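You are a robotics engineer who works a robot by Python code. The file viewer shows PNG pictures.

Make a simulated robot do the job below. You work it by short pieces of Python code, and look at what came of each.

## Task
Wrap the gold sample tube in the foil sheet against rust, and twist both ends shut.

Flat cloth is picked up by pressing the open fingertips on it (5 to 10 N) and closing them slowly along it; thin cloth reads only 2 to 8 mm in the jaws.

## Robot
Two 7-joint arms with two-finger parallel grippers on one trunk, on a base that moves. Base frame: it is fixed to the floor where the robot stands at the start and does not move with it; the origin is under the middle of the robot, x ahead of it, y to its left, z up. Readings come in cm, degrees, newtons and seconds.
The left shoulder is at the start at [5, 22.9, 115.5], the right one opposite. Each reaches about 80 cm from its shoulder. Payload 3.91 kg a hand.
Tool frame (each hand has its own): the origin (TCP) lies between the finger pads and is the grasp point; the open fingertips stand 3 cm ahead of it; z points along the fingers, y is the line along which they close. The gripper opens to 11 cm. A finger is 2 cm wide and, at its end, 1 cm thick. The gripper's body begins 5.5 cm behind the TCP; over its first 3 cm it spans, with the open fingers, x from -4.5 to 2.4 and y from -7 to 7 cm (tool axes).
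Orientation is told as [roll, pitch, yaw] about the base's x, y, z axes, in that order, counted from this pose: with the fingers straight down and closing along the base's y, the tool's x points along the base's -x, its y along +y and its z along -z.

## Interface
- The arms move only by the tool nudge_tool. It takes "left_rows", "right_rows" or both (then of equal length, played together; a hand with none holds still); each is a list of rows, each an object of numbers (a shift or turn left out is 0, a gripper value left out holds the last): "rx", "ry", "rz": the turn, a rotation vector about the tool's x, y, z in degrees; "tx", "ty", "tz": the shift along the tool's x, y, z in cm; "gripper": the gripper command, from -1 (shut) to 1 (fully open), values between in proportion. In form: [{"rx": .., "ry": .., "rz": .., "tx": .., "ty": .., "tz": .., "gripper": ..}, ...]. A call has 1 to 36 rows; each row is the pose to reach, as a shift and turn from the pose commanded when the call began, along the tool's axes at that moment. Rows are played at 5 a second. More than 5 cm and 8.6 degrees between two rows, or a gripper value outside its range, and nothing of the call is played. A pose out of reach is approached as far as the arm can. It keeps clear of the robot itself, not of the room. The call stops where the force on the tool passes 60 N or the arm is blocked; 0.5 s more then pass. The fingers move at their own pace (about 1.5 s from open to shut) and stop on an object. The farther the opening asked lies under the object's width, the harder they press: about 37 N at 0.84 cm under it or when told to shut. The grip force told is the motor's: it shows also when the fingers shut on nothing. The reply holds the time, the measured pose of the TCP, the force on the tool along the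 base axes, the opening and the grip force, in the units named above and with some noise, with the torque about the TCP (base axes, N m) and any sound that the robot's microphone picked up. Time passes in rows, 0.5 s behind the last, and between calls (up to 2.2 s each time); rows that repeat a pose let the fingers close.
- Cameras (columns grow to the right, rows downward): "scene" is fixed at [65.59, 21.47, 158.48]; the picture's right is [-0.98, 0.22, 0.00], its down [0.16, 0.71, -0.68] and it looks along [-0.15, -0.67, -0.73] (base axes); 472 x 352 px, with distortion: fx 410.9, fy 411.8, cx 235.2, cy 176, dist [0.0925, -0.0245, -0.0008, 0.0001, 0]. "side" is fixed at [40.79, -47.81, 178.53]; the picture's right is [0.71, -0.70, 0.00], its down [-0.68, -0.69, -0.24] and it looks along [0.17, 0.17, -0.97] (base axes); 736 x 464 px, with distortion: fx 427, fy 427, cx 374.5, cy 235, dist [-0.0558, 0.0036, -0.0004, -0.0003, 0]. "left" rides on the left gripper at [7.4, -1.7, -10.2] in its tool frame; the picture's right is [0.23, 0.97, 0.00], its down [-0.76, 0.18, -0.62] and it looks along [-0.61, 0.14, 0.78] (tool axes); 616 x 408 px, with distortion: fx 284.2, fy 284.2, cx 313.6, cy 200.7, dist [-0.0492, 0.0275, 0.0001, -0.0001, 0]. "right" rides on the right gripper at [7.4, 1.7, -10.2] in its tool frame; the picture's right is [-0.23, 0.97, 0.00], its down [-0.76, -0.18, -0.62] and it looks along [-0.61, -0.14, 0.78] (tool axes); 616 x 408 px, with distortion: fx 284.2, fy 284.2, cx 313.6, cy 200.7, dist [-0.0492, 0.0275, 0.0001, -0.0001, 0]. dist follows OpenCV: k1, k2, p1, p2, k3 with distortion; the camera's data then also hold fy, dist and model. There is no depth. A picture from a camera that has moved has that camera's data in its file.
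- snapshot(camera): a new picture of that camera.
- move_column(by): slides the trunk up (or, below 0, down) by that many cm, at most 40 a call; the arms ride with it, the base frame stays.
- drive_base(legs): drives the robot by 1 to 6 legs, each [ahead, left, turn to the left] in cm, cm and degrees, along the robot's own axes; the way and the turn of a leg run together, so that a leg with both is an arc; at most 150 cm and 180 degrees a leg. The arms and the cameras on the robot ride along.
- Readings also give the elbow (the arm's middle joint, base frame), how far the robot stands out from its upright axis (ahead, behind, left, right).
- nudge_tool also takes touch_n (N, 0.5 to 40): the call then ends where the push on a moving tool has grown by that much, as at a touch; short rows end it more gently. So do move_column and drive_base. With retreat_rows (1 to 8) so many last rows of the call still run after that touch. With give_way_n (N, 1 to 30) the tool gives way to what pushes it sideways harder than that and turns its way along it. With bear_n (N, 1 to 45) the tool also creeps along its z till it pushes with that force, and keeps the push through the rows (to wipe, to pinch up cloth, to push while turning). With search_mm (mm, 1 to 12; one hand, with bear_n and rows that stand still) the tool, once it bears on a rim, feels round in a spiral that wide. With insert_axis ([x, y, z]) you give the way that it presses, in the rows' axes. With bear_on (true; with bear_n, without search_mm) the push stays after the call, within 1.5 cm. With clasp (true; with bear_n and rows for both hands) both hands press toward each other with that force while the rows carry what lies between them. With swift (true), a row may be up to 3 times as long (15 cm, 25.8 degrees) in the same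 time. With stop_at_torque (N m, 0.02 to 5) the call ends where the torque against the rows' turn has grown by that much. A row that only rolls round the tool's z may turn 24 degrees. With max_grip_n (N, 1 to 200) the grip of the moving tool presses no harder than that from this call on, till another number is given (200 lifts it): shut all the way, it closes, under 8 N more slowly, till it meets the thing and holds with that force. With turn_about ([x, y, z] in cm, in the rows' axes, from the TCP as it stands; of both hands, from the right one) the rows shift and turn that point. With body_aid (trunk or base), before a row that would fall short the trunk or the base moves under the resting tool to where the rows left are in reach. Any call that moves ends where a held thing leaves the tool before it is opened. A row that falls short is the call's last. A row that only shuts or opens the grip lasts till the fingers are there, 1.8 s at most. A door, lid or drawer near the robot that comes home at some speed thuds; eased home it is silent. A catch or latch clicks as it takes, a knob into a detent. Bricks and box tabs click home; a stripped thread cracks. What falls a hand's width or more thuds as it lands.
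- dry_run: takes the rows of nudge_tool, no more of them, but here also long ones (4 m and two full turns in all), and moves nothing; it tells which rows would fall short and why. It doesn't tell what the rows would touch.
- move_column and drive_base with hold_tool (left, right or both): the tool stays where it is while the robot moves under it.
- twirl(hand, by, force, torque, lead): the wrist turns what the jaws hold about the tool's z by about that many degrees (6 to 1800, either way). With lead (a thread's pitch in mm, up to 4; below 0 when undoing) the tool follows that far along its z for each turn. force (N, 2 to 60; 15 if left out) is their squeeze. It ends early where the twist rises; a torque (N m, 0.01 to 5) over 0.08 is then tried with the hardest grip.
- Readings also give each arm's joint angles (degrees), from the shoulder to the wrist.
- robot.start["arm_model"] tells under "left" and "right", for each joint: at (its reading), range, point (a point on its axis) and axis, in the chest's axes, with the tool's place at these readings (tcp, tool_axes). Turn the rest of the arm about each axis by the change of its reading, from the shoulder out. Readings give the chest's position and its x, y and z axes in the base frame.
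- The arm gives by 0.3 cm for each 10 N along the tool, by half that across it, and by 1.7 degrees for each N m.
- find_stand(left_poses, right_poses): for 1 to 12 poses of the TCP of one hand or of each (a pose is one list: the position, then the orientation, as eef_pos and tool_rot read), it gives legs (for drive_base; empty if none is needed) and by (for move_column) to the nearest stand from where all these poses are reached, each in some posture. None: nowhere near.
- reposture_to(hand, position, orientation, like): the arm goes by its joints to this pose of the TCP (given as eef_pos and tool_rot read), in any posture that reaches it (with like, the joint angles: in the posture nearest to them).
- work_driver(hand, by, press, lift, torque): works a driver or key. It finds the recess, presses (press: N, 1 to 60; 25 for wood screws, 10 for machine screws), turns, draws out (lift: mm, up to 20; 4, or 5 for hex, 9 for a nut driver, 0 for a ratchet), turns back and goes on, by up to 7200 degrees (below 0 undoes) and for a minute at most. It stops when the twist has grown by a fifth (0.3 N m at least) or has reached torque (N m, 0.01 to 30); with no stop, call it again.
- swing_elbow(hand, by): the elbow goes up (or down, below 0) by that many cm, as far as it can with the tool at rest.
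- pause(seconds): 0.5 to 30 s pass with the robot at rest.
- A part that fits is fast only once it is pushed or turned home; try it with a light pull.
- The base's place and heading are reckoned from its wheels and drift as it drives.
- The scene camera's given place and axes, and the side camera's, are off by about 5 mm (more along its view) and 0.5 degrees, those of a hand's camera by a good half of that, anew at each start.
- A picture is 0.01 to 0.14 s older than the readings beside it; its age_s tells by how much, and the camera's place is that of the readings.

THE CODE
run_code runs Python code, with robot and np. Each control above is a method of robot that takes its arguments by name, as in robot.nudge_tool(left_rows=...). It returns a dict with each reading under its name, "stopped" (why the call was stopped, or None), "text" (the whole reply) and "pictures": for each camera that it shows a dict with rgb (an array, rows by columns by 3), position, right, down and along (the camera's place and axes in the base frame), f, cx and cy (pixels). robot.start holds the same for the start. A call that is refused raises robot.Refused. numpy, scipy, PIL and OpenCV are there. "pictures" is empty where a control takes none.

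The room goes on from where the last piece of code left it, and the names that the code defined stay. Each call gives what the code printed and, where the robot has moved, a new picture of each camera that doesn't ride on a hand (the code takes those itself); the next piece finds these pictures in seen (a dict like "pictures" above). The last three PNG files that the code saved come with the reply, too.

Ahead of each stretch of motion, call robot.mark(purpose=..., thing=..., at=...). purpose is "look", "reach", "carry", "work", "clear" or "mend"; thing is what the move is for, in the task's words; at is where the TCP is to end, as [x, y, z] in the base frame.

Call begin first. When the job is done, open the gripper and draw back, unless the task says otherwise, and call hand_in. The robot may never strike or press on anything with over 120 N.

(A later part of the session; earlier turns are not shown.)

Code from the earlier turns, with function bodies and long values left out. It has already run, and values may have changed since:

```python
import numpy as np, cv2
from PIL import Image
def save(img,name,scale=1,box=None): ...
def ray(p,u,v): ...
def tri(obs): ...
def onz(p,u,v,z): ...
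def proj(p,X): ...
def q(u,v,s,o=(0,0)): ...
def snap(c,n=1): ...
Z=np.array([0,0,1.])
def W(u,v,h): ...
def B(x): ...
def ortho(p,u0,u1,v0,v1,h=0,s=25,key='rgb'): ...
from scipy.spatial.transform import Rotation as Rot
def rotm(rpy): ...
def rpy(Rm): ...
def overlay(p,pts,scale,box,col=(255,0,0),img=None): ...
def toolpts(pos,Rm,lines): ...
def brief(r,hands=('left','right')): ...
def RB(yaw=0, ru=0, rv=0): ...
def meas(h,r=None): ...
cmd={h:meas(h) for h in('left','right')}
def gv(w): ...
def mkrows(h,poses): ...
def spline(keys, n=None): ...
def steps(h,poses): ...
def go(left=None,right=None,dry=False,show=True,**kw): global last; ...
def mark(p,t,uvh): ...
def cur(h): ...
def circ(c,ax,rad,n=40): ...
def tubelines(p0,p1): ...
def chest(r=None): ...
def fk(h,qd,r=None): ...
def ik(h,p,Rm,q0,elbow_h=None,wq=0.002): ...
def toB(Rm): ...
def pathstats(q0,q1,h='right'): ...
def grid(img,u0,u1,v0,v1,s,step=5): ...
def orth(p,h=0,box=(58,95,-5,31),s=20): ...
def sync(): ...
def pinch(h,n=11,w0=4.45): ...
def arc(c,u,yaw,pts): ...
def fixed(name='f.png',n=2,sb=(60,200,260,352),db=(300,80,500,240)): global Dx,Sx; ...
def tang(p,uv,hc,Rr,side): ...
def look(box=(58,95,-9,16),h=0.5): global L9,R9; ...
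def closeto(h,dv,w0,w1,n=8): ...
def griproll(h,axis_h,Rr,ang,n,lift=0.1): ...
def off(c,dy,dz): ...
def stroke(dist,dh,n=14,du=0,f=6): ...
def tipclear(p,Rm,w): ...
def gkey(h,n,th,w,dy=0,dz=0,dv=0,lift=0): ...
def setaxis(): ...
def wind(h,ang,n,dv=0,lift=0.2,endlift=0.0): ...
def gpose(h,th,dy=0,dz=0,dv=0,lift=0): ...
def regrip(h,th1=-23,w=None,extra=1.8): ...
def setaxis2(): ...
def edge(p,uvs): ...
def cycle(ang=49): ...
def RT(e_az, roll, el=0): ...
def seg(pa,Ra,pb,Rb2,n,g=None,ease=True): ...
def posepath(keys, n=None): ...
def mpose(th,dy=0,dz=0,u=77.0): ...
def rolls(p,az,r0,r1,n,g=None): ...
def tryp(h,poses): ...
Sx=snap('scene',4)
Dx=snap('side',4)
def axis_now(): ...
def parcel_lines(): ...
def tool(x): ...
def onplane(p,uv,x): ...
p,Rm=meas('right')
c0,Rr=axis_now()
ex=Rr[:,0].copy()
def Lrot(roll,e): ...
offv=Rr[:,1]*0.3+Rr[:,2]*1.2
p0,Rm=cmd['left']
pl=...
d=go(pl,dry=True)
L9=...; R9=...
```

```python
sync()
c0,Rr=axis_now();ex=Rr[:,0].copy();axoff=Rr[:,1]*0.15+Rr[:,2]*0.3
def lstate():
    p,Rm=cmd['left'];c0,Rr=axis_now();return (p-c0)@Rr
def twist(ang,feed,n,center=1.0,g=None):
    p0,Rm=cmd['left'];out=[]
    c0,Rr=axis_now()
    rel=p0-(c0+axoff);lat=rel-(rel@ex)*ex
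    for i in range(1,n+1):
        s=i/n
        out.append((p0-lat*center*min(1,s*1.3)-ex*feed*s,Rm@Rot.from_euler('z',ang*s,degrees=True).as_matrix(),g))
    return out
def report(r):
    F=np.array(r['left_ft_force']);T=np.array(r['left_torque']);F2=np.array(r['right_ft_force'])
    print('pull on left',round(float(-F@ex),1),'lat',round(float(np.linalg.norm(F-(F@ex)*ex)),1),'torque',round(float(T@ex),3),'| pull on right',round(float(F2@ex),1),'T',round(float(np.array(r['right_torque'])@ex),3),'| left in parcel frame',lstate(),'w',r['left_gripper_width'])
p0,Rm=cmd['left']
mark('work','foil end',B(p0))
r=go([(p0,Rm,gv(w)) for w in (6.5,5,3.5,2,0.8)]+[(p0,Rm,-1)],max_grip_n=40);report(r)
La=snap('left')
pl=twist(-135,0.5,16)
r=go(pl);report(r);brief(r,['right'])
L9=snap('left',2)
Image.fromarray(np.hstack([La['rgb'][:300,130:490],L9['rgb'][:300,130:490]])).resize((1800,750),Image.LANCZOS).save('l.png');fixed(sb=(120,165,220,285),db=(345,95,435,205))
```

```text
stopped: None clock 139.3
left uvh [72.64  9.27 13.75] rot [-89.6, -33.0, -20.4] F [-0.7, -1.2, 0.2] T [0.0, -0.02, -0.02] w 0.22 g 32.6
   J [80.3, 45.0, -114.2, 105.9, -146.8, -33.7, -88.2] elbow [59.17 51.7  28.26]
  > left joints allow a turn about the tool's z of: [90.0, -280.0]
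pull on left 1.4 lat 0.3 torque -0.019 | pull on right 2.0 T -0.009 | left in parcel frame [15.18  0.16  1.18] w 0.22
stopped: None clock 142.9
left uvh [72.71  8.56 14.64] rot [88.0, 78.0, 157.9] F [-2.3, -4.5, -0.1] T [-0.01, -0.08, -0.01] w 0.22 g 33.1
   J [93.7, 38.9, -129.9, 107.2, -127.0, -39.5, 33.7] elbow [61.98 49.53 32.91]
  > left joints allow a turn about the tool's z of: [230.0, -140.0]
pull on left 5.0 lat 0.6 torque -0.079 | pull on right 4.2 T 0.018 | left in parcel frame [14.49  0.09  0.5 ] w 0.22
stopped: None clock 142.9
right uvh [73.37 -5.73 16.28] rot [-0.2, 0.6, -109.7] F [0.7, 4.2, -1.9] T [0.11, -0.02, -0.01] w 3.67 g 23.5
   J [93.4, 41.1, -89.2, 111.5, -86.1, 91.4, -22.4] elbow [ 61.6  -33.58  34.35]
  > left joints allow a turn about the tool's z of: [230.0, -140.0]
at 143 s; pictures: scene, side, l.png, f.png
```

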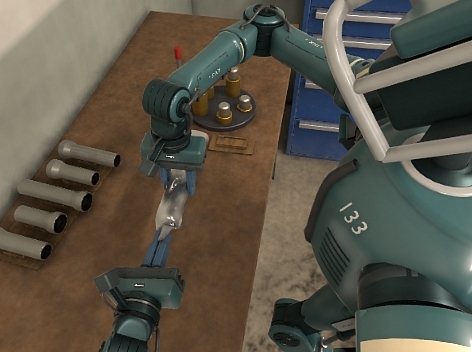

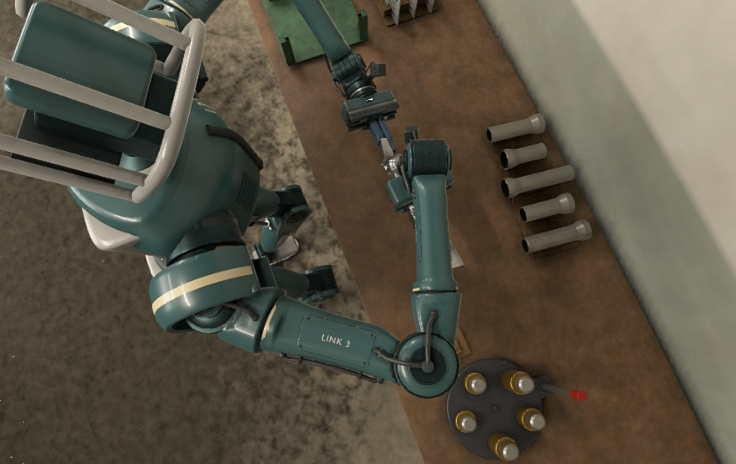

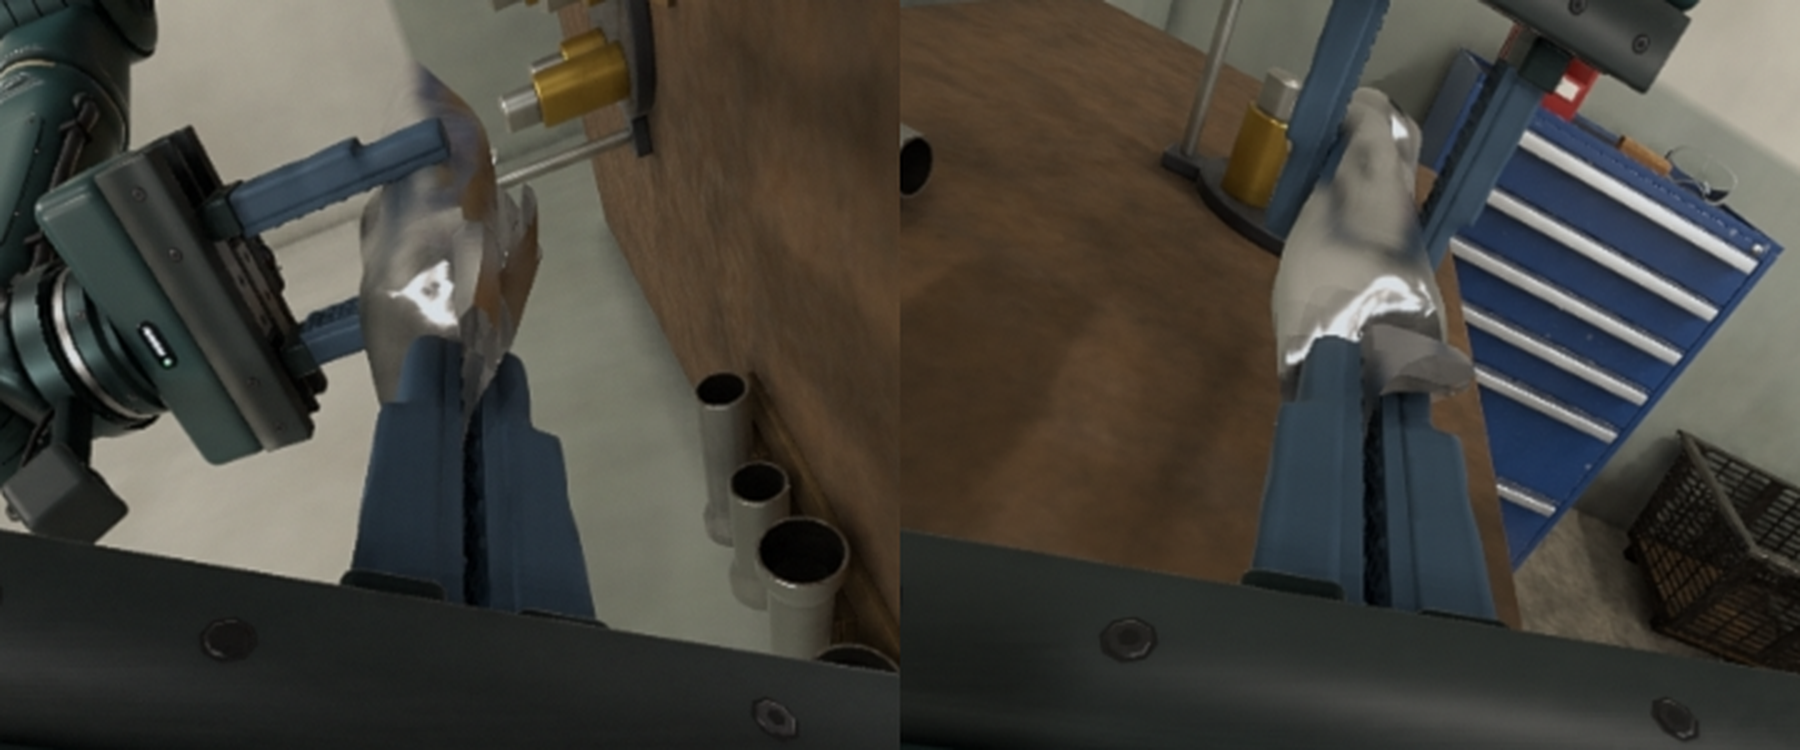

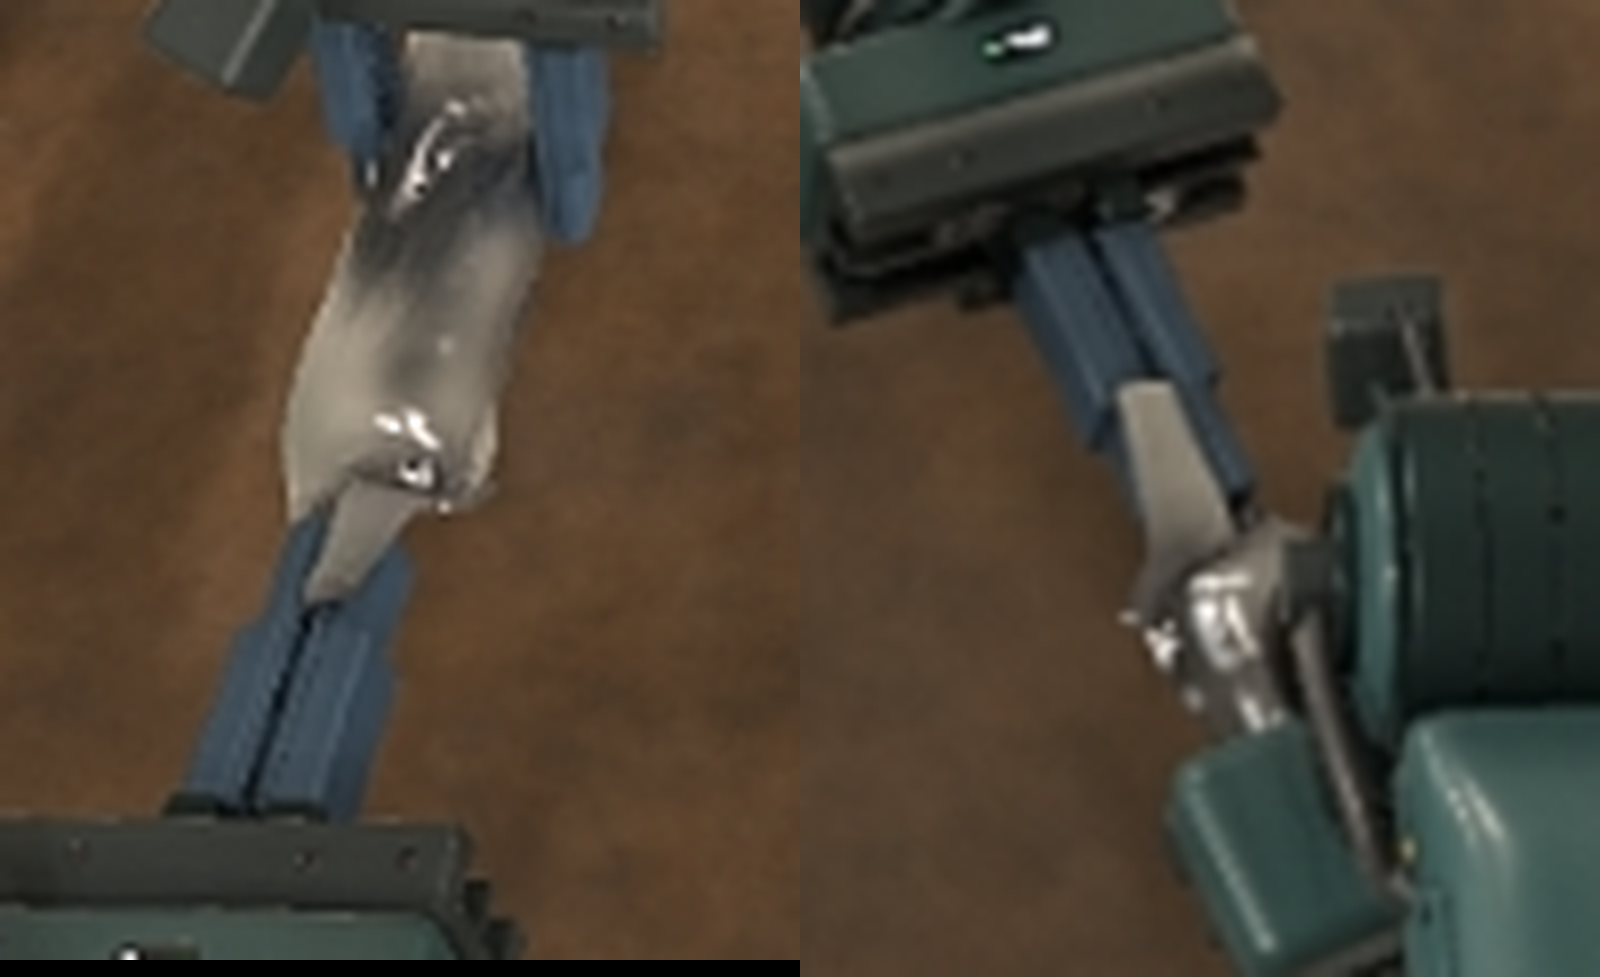

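```python
mark('work','foil end',B(cmd['left'][0]-ex*1.1))
r=go(twist(-65,0.6,8,0.5),show=False);report(r)
pull=-np.array(r['left_ft_force'])@ex
if not r['stopped'] and pull<9:
    r=go(twist(-65,0.5+0.08*(pull-4),8,0.5));report(r)
def close_look(sb=(120,165,220,285),db=(345,95,435,205)):
    global L9,R9
    L9=snap('left',2);R9=snap('right')
    Image.fromarray(np.hstack([L9['rgb'][:300,130:490],R9['rgb'][:300,130:490]])).resize((1800,750),Image.LANCZOS).save('l.png');fixed(sb=sb,db=db)
close_look()
```

```text
pull on left 4.5 lat 1.5 torque -0.114 | pull on right 3.7 T 0.063 | left in parcel frame [13.92  0.16  0.39] w 0.22
stopped: None clock 146.8
left uvh [72.8   7.51 14.71] rot [89.2, -51.8, 160.8] F [0.9, -2.0, -1.3] T [-0.02, -0.06, 0.02] w 0.22 g 32.6
   J [97.4, 34.7, -134.8, 107.0, -119.0, -42.2, 158.6] elbow [62.78 47.45 34.7 ]
  > left joints allow a turn about the tool's z of: [360.0, -20.0]
pull on left 1.6 lat 2.0 torque -0.063 | pull on right 1.9 T 0.016 | left in parcel frame [13.62  0.33  0.3 ] w 0.22
at 147 s; pictures: scene, side, l.png, f.png
```

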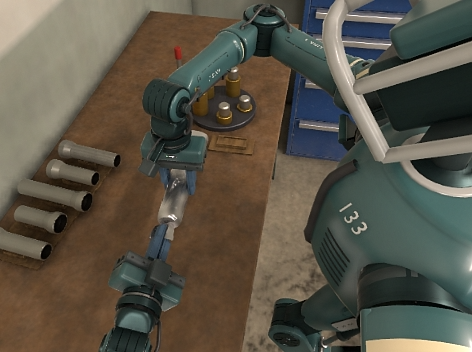

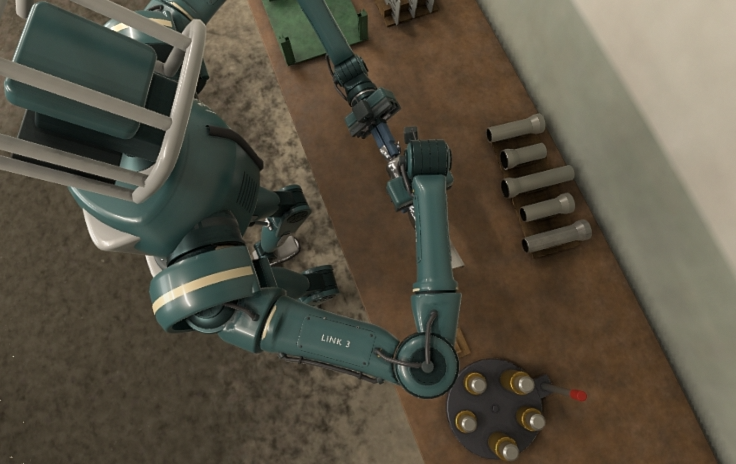

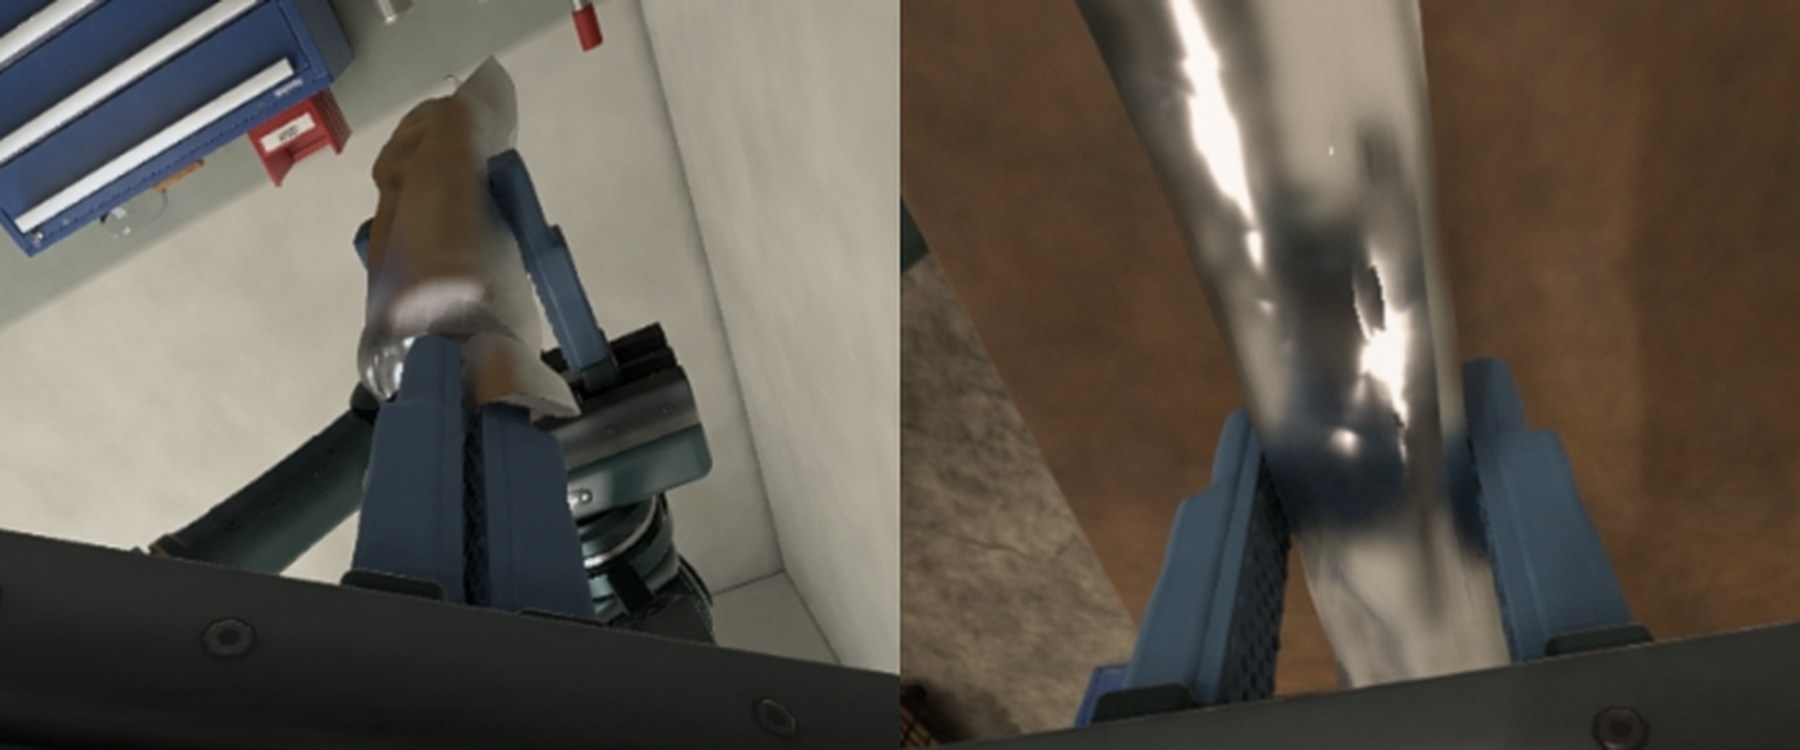

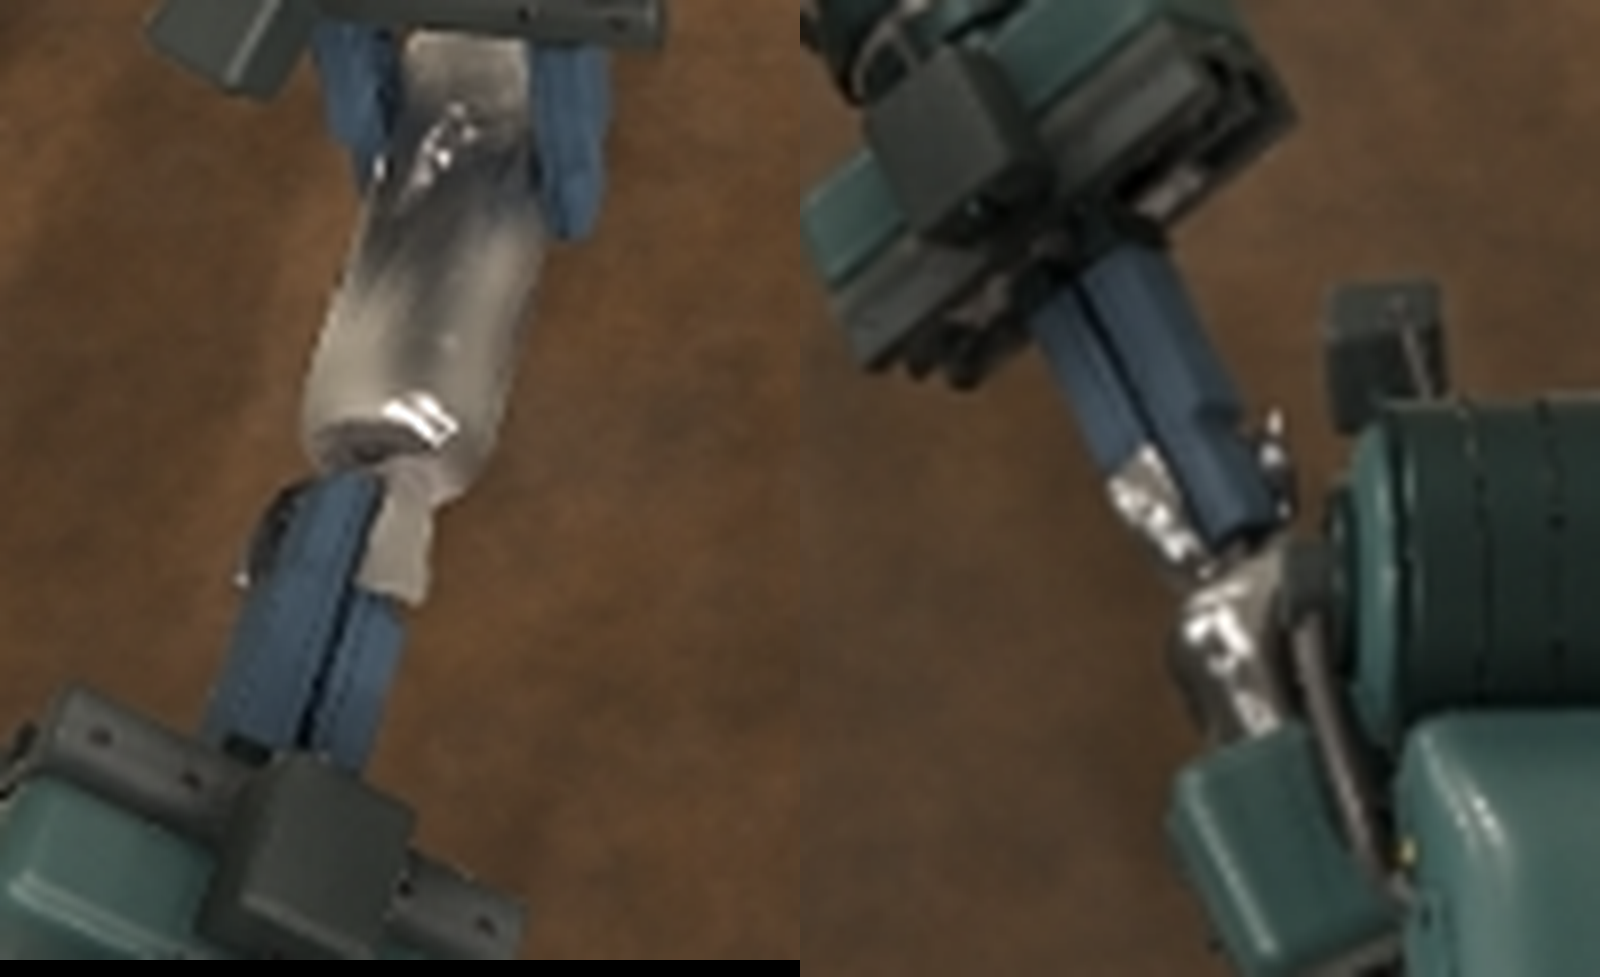

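```python
p0,Rm=cmd['left']
mark('work','foil end',B(p0))
r=go([(p0,Rm,gv(2)),(p0,Rm,gv(5)),(p0,Rm,gv(8))]);report(r)
close_look()
```

```text
stopped: None clock 149.2
left uvh [72.87  7.65 14.73] rot [89.9, -51.9, 160.3] F [0.6, -0.9, -0.5] T [-0.01, 0.01, -0.04] w 8.03 g 0.0
   J [97.0, 34.8, -134.7, 107.0, -118.9, -42.5, 158.4] elbow [63.14 47.46 34.4 ]
  > left joints allow a turn about the tool's z of: [360.0, -20.0]
pull on left 0.6 lat 1.0 torque 0.006 | pull on right -1.0 T -0.028 | left in parcel frame [13.53  0.15  0.28] w 8.03
at 149 s; pictures: scene, side, l.png, f.png
```

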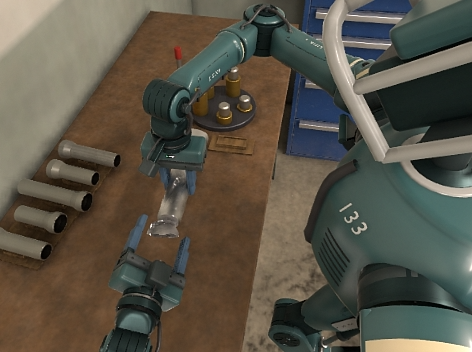

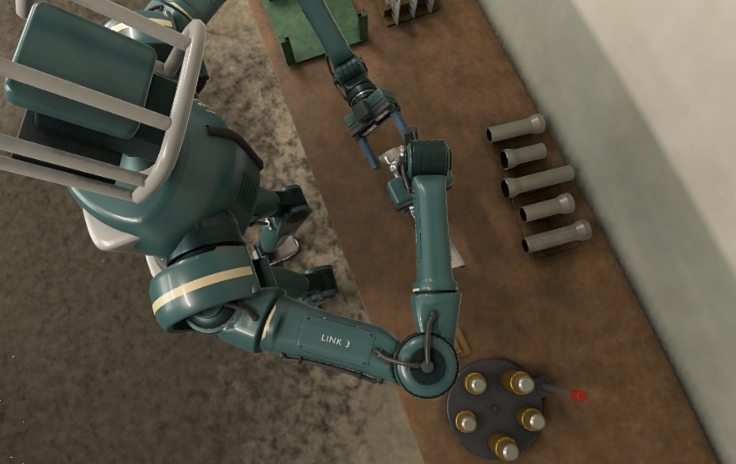

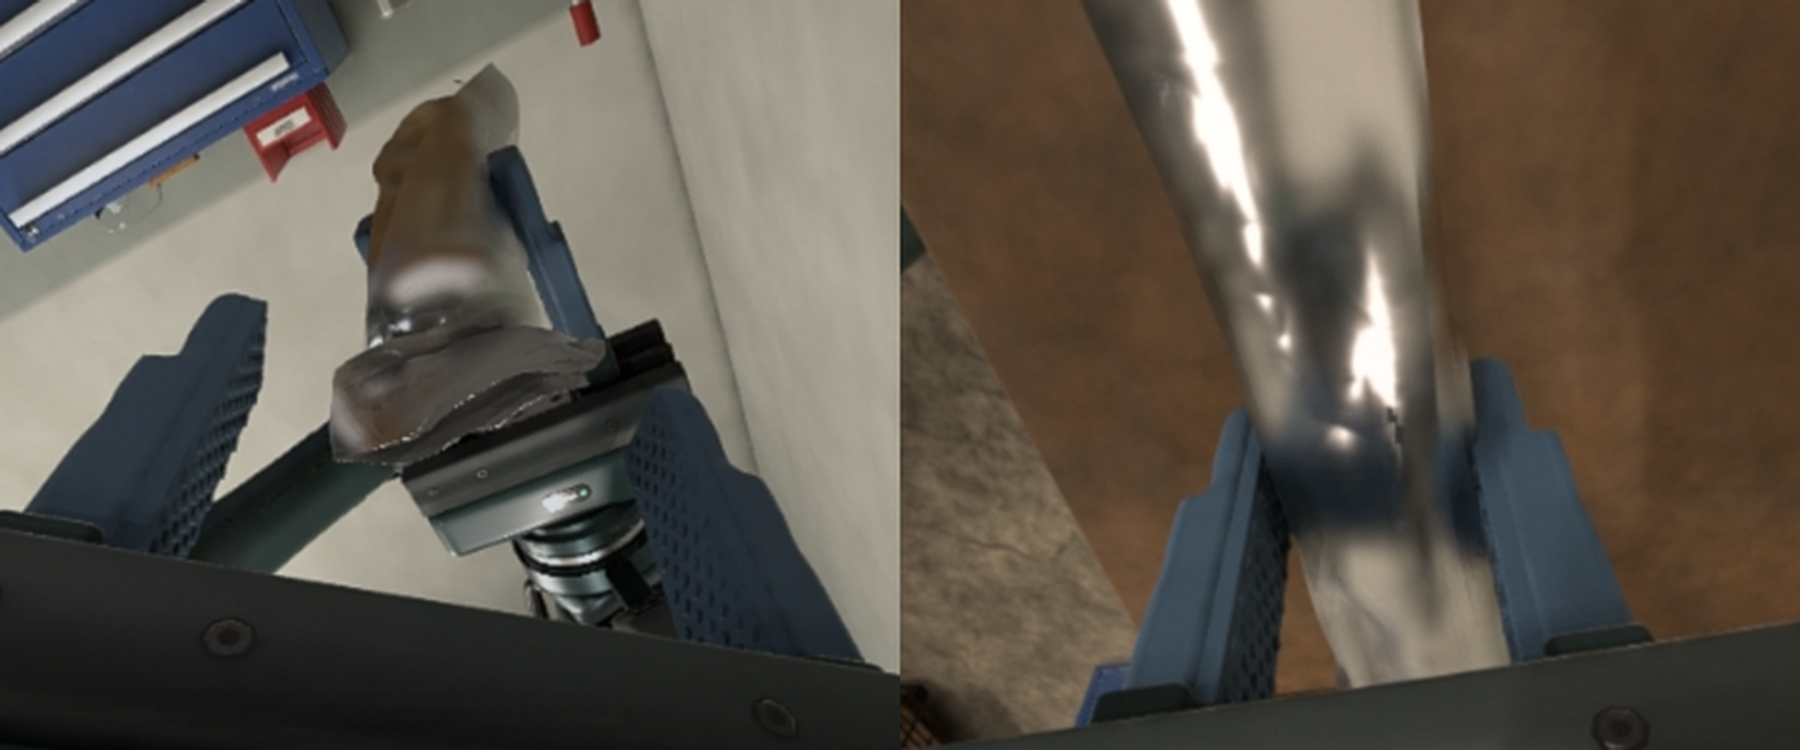

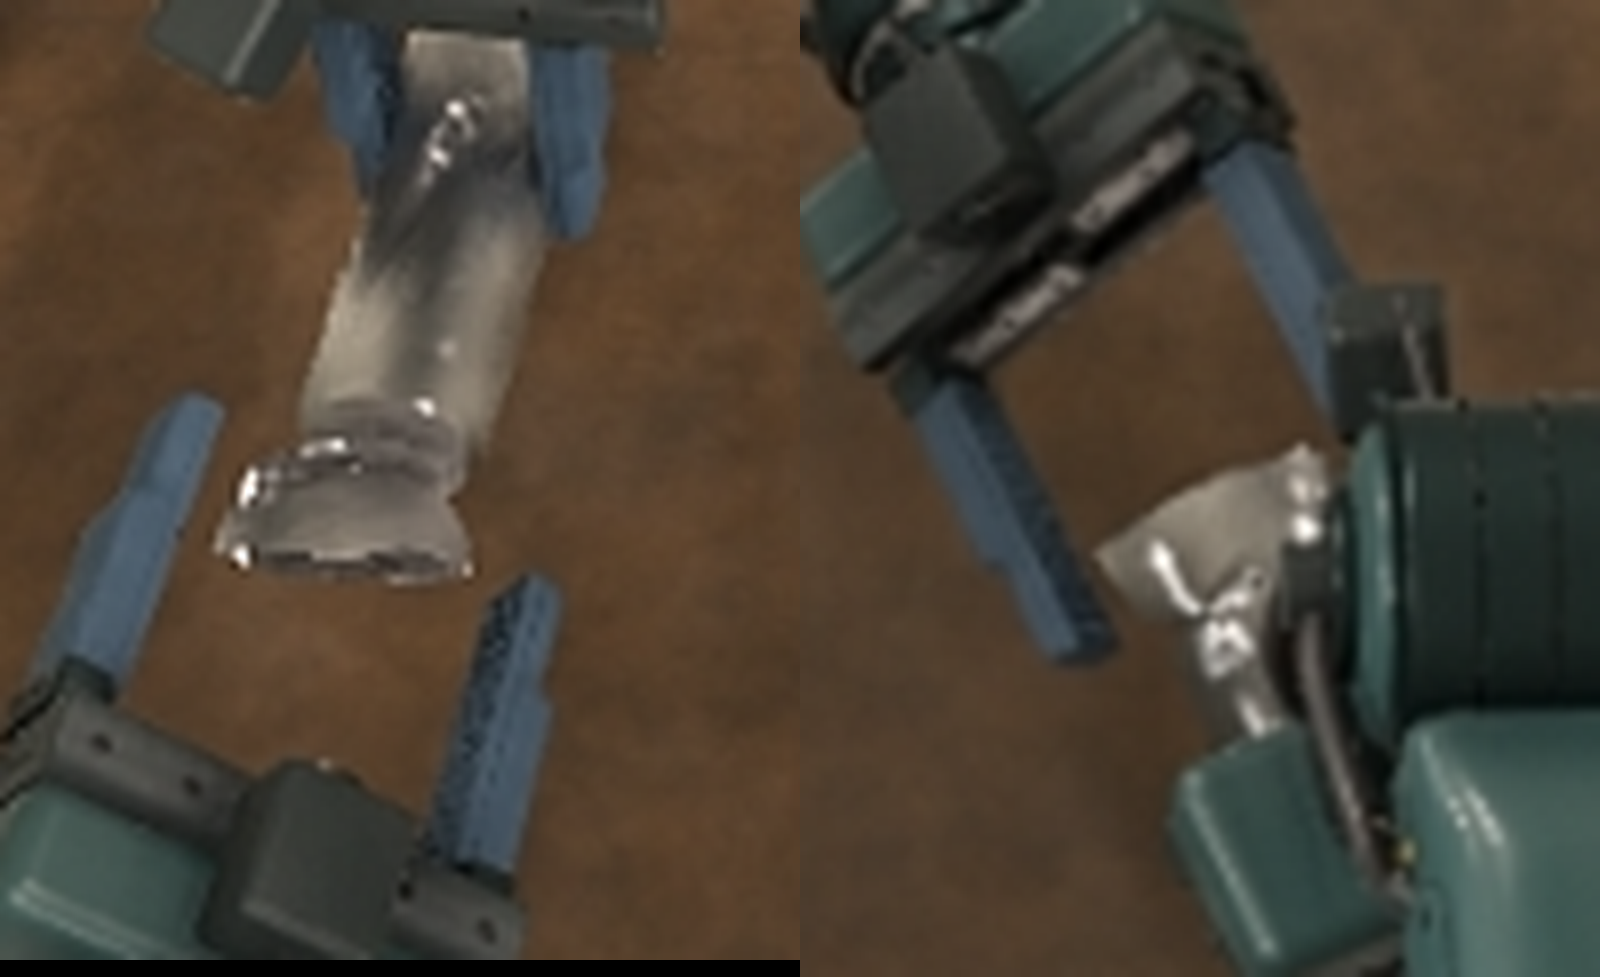

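```python
print(ex,axoff)
close_look()
```

```text
[0.34 0.94 0.01] [ 0.14 -0.05 -0.3 ]
at 149 s; pictures: l.png, f.png
```

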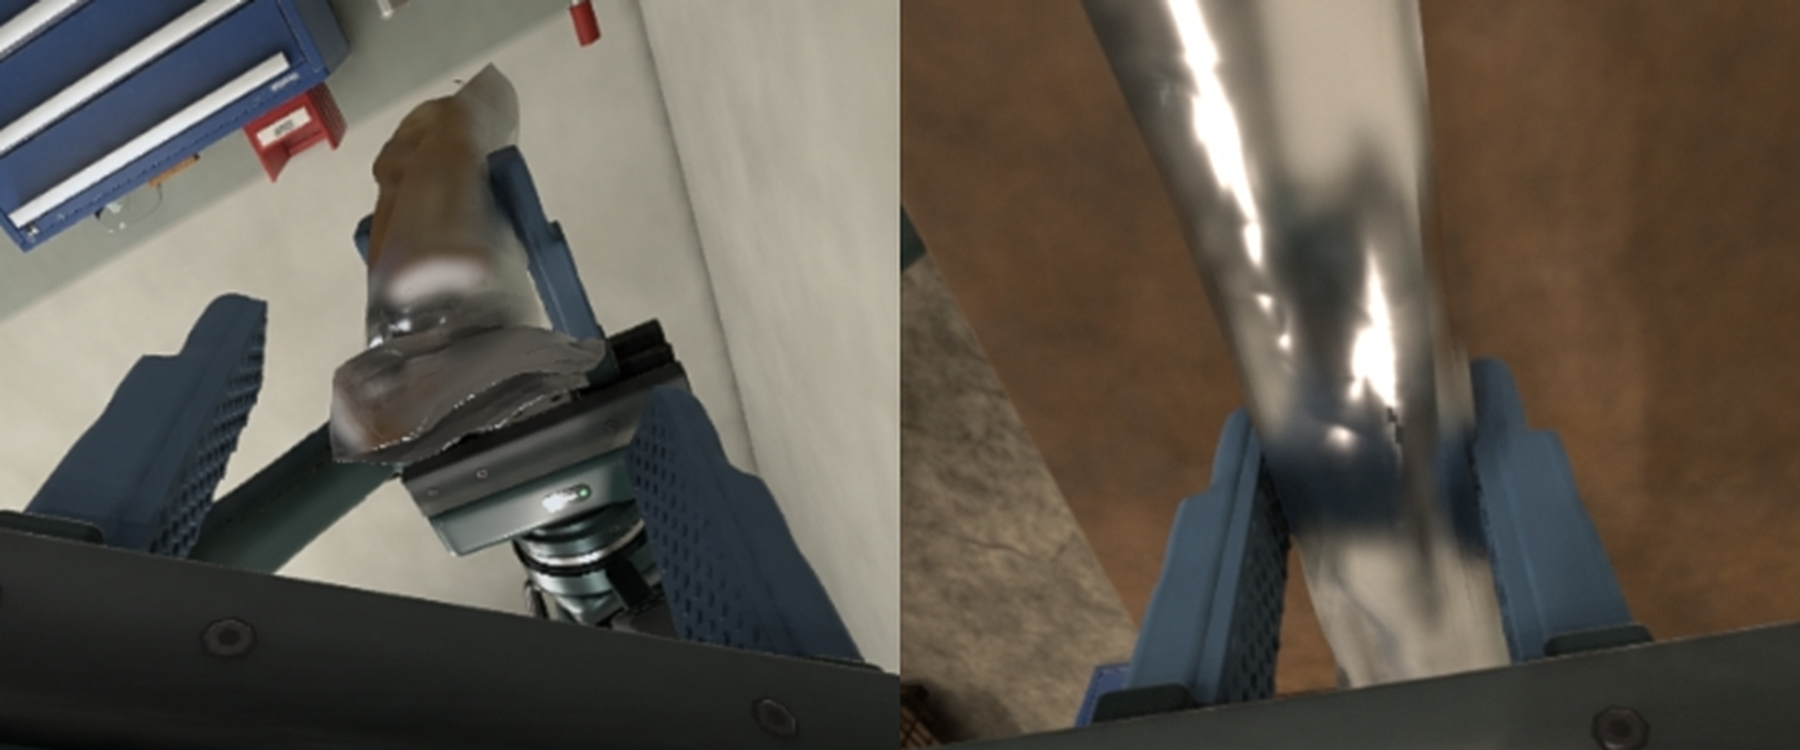

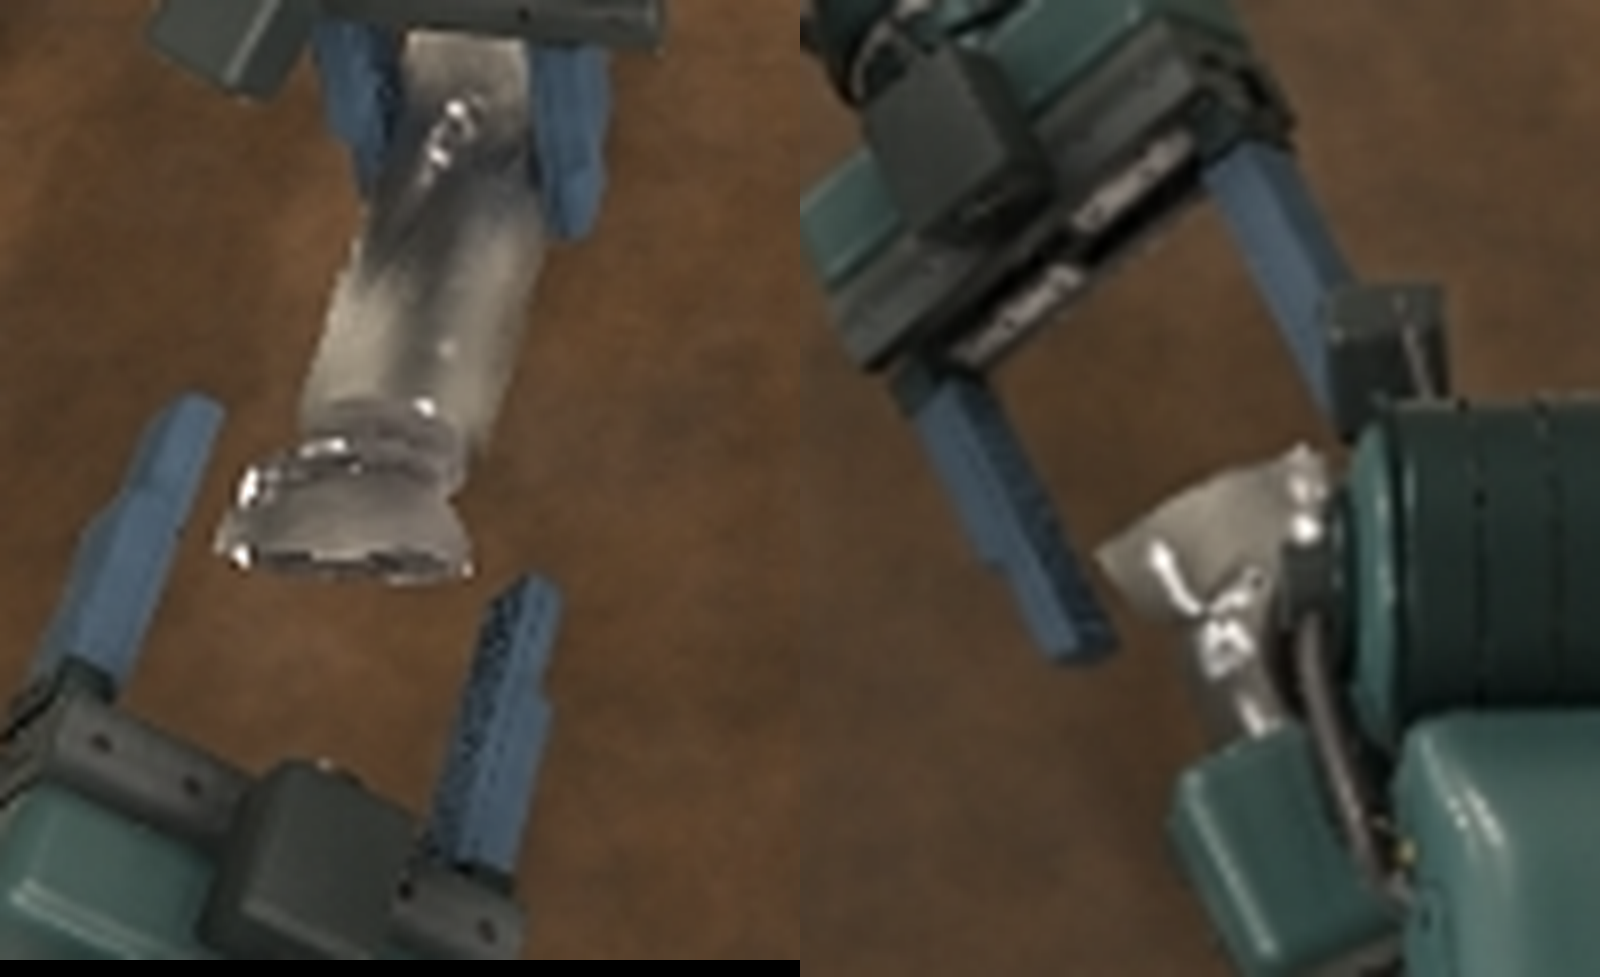

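```python
c0,Rr=axis_now()
def pf(X): return np.round((X-c0)@Rr,2)
lA=q(333,460,2.5,(130,0));lB=q(608,348,2.5,(130,0))
sA=q(220,558,8,(120,165));sB=q(470,575,8,(120,165))
dA=q(1097-800,555,800/90,(345,95));dB=q(1305-800,447,800/90,(345,95))
for nm,obs in [('lA sA dB',[(L9,*lA),(Sx,*sA),(Dx,*dB)]),('lB sB dA',[(L9,*lB),(Sx,*sB),(Dx,*dA)]),('lA sB dA',[(L9,*lA),(Sx,*sB),(Dx,*dA)]),('lB sA dB',[(L9,*lB),(Sx,*sA),(Dx,*dB)])]:
    X,e=tri(obs);print(nm,pf(X),e,(X-cmd['left'][0])@cmd['left'][1])
print(lstate(),np.round(Rr.T@cmd['left'][1],2))
save(L9['rgb'],'a.png',6,(230,80,430,220))
```

```text
lA sA dB [12.48  1.28  0.34] [3.3, 1.43, 1.94] [0.76 0.85 1.04]
lB sB dA [11.5  -0.55  0.78] [3.97, 2.38, 1.74] [-0.03 -0.84  2.03]
lA sB dA [11.47 -2.7   0.2 ] [0.13, 0.34, 0.38] [-1.82 -2.17  2.08]
lB sA dB [11.77  3.08  0.3 ] [0.39, 0.5, 0.39] [1.84 2.29 1.73]
[13.53  0.15  0.28] [[-0.01 -0.01 -1.  ]
 [ 0.62  0.78 -0.01]
 [ 0.78 -0.62 -0.  ]]
at 149 s; pictures: a.png
```

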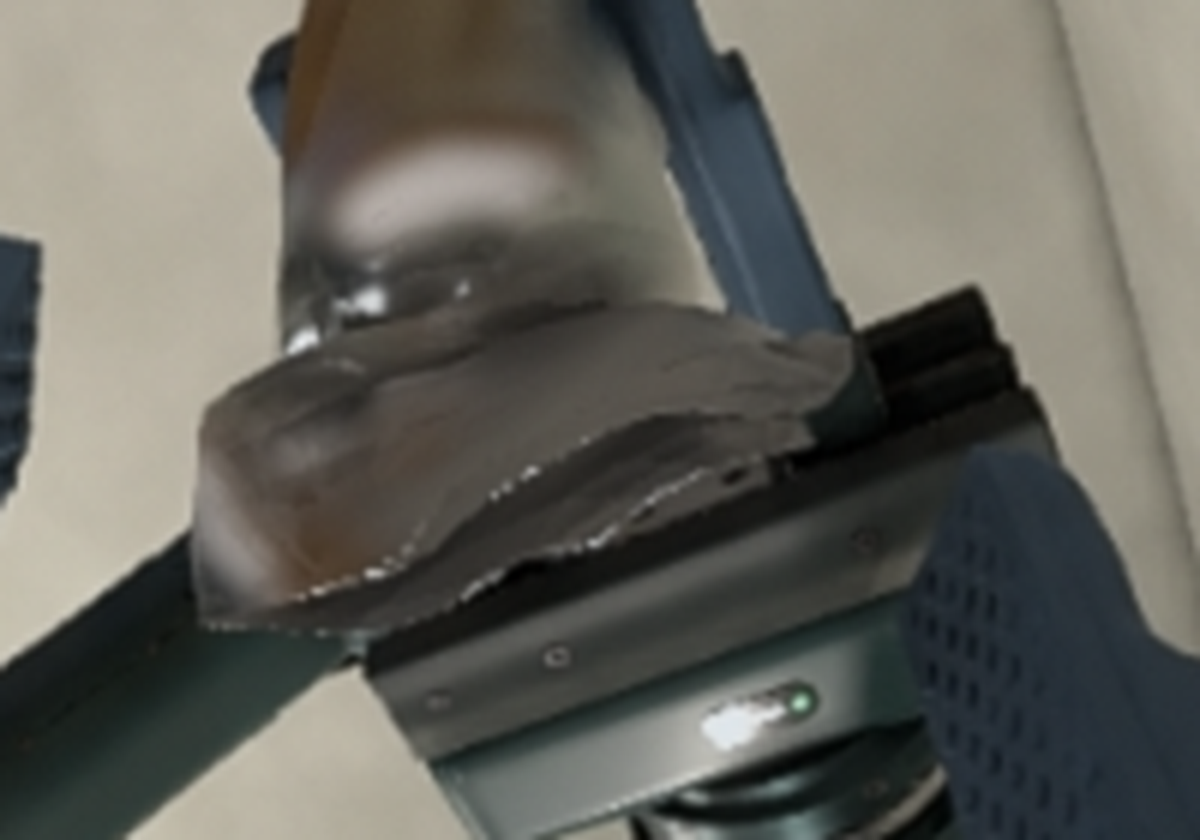

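```python
exx=Rr[:,0]
ln=[circ(c0+exx*x,exx,1.8) for x in (8.5,)]+[[c0+exx*x] for x in (6,7,8,9,10,11,12,13)]
Sx=snap('scene',6);Dx=snap('side',6);L9=snap('left',4)
a=overlay(Sx,ln,12,(125,190,200,255));b=overlay(Dx,ln,13,(360,130,420,190));c=overlay(L9,ln,5,(240,70,400,226))
Image.fromarray(np.hstack([a,b,c])).save('a.png')
```

```text
at 149 s; pictures: none, as the robot has not moved
```

View /workdir/runs/start0/a.png

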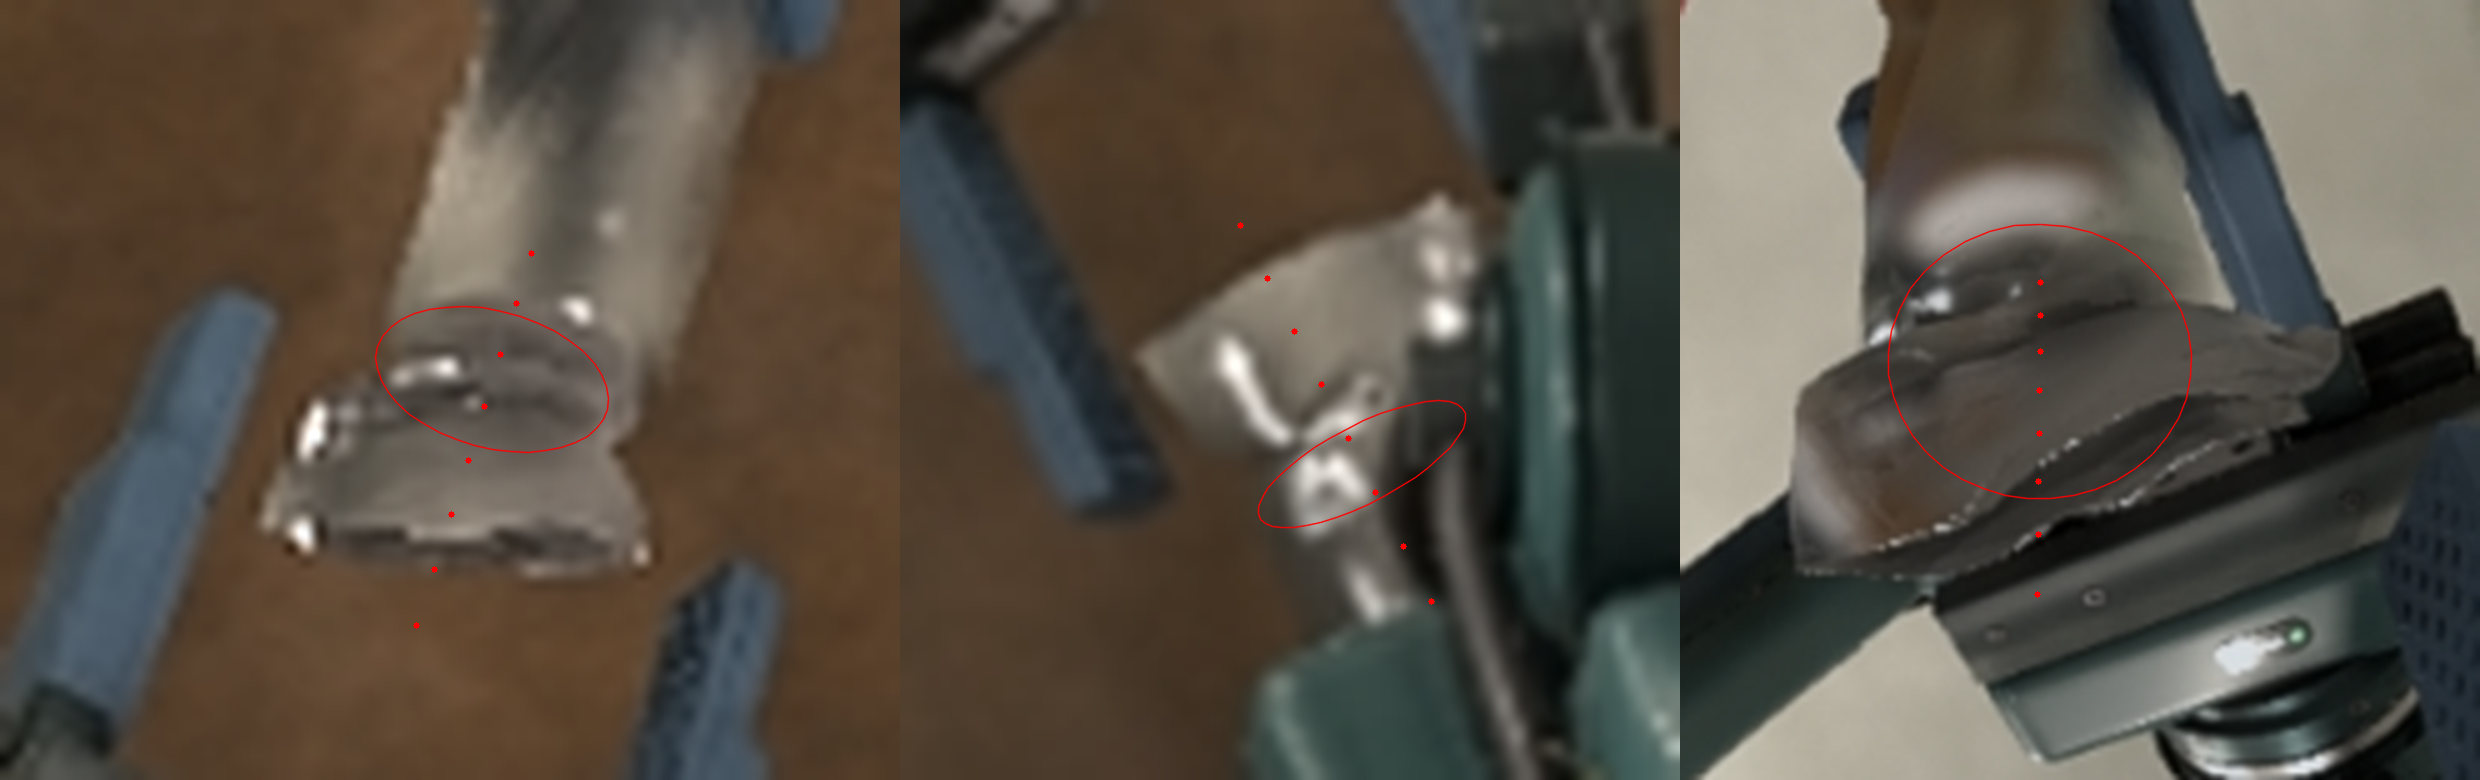

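```python
n=14
p0,Rm=cmd['left']
ss=lambda s:s*s*(3-2*s)*0.5+0.5*s
ps=[(p0-ex*1.2*ss(i/n),Rm@Rot.from_euler('z',228*ss(i/n),degrees=True).as_matrix(),None) for i in range(1,n+1)]
print(steps('left',ps));print(tryp('left',ps))
```

```text
(np.float64(0.11), np.float64(20.27))
every row is in reach
at 149 s; pictures: scene, side
```

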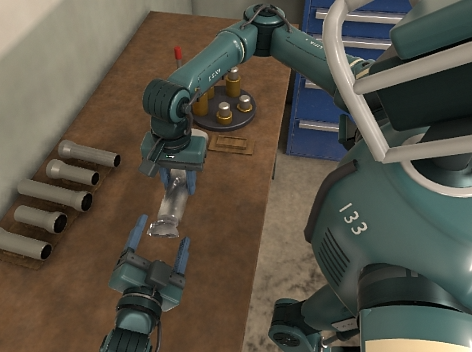

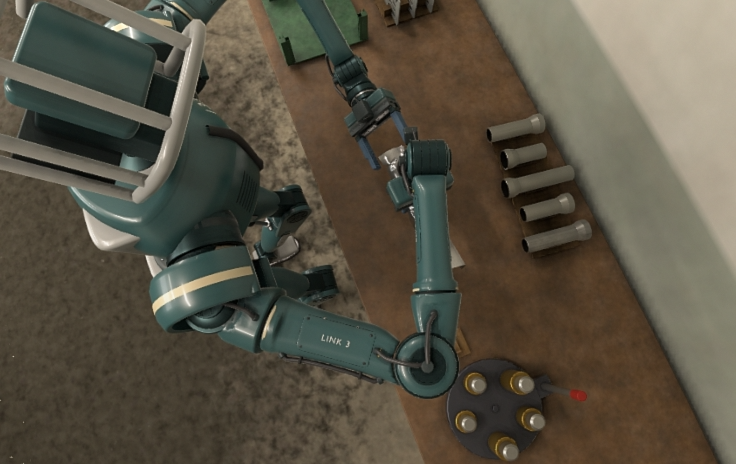

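```python
mark('reach','plain end of the foil',tuple(B(ps[-1][0])))
r=go(left=ps);report(r)
close_look()
```

```text
stopped: None clock 152.5
left uvh [72.94  6.4  14.83] rot [-89.8, 3.6, -19.9] F [0.0, 0.1, -0.6] T [0.03, -0.03, 0.0] w 8.03 g 0.1
   J [80.8, 41.2, -112.4, 106.4, -142.2, -29.7, -54.0] elbow [60.55 49.88 27.88]
  > left joints allow a turn about the tool's z of: [130.0, -240.0]
pull on left -0.1 lat 0.6 torque -0.018 | pull on right -0.5 T -0.015 | left in parcel frame [12.33  0.15  0.3 ] w 8.03
at 152 s; pictures: scene, side, l.png, f.png
```

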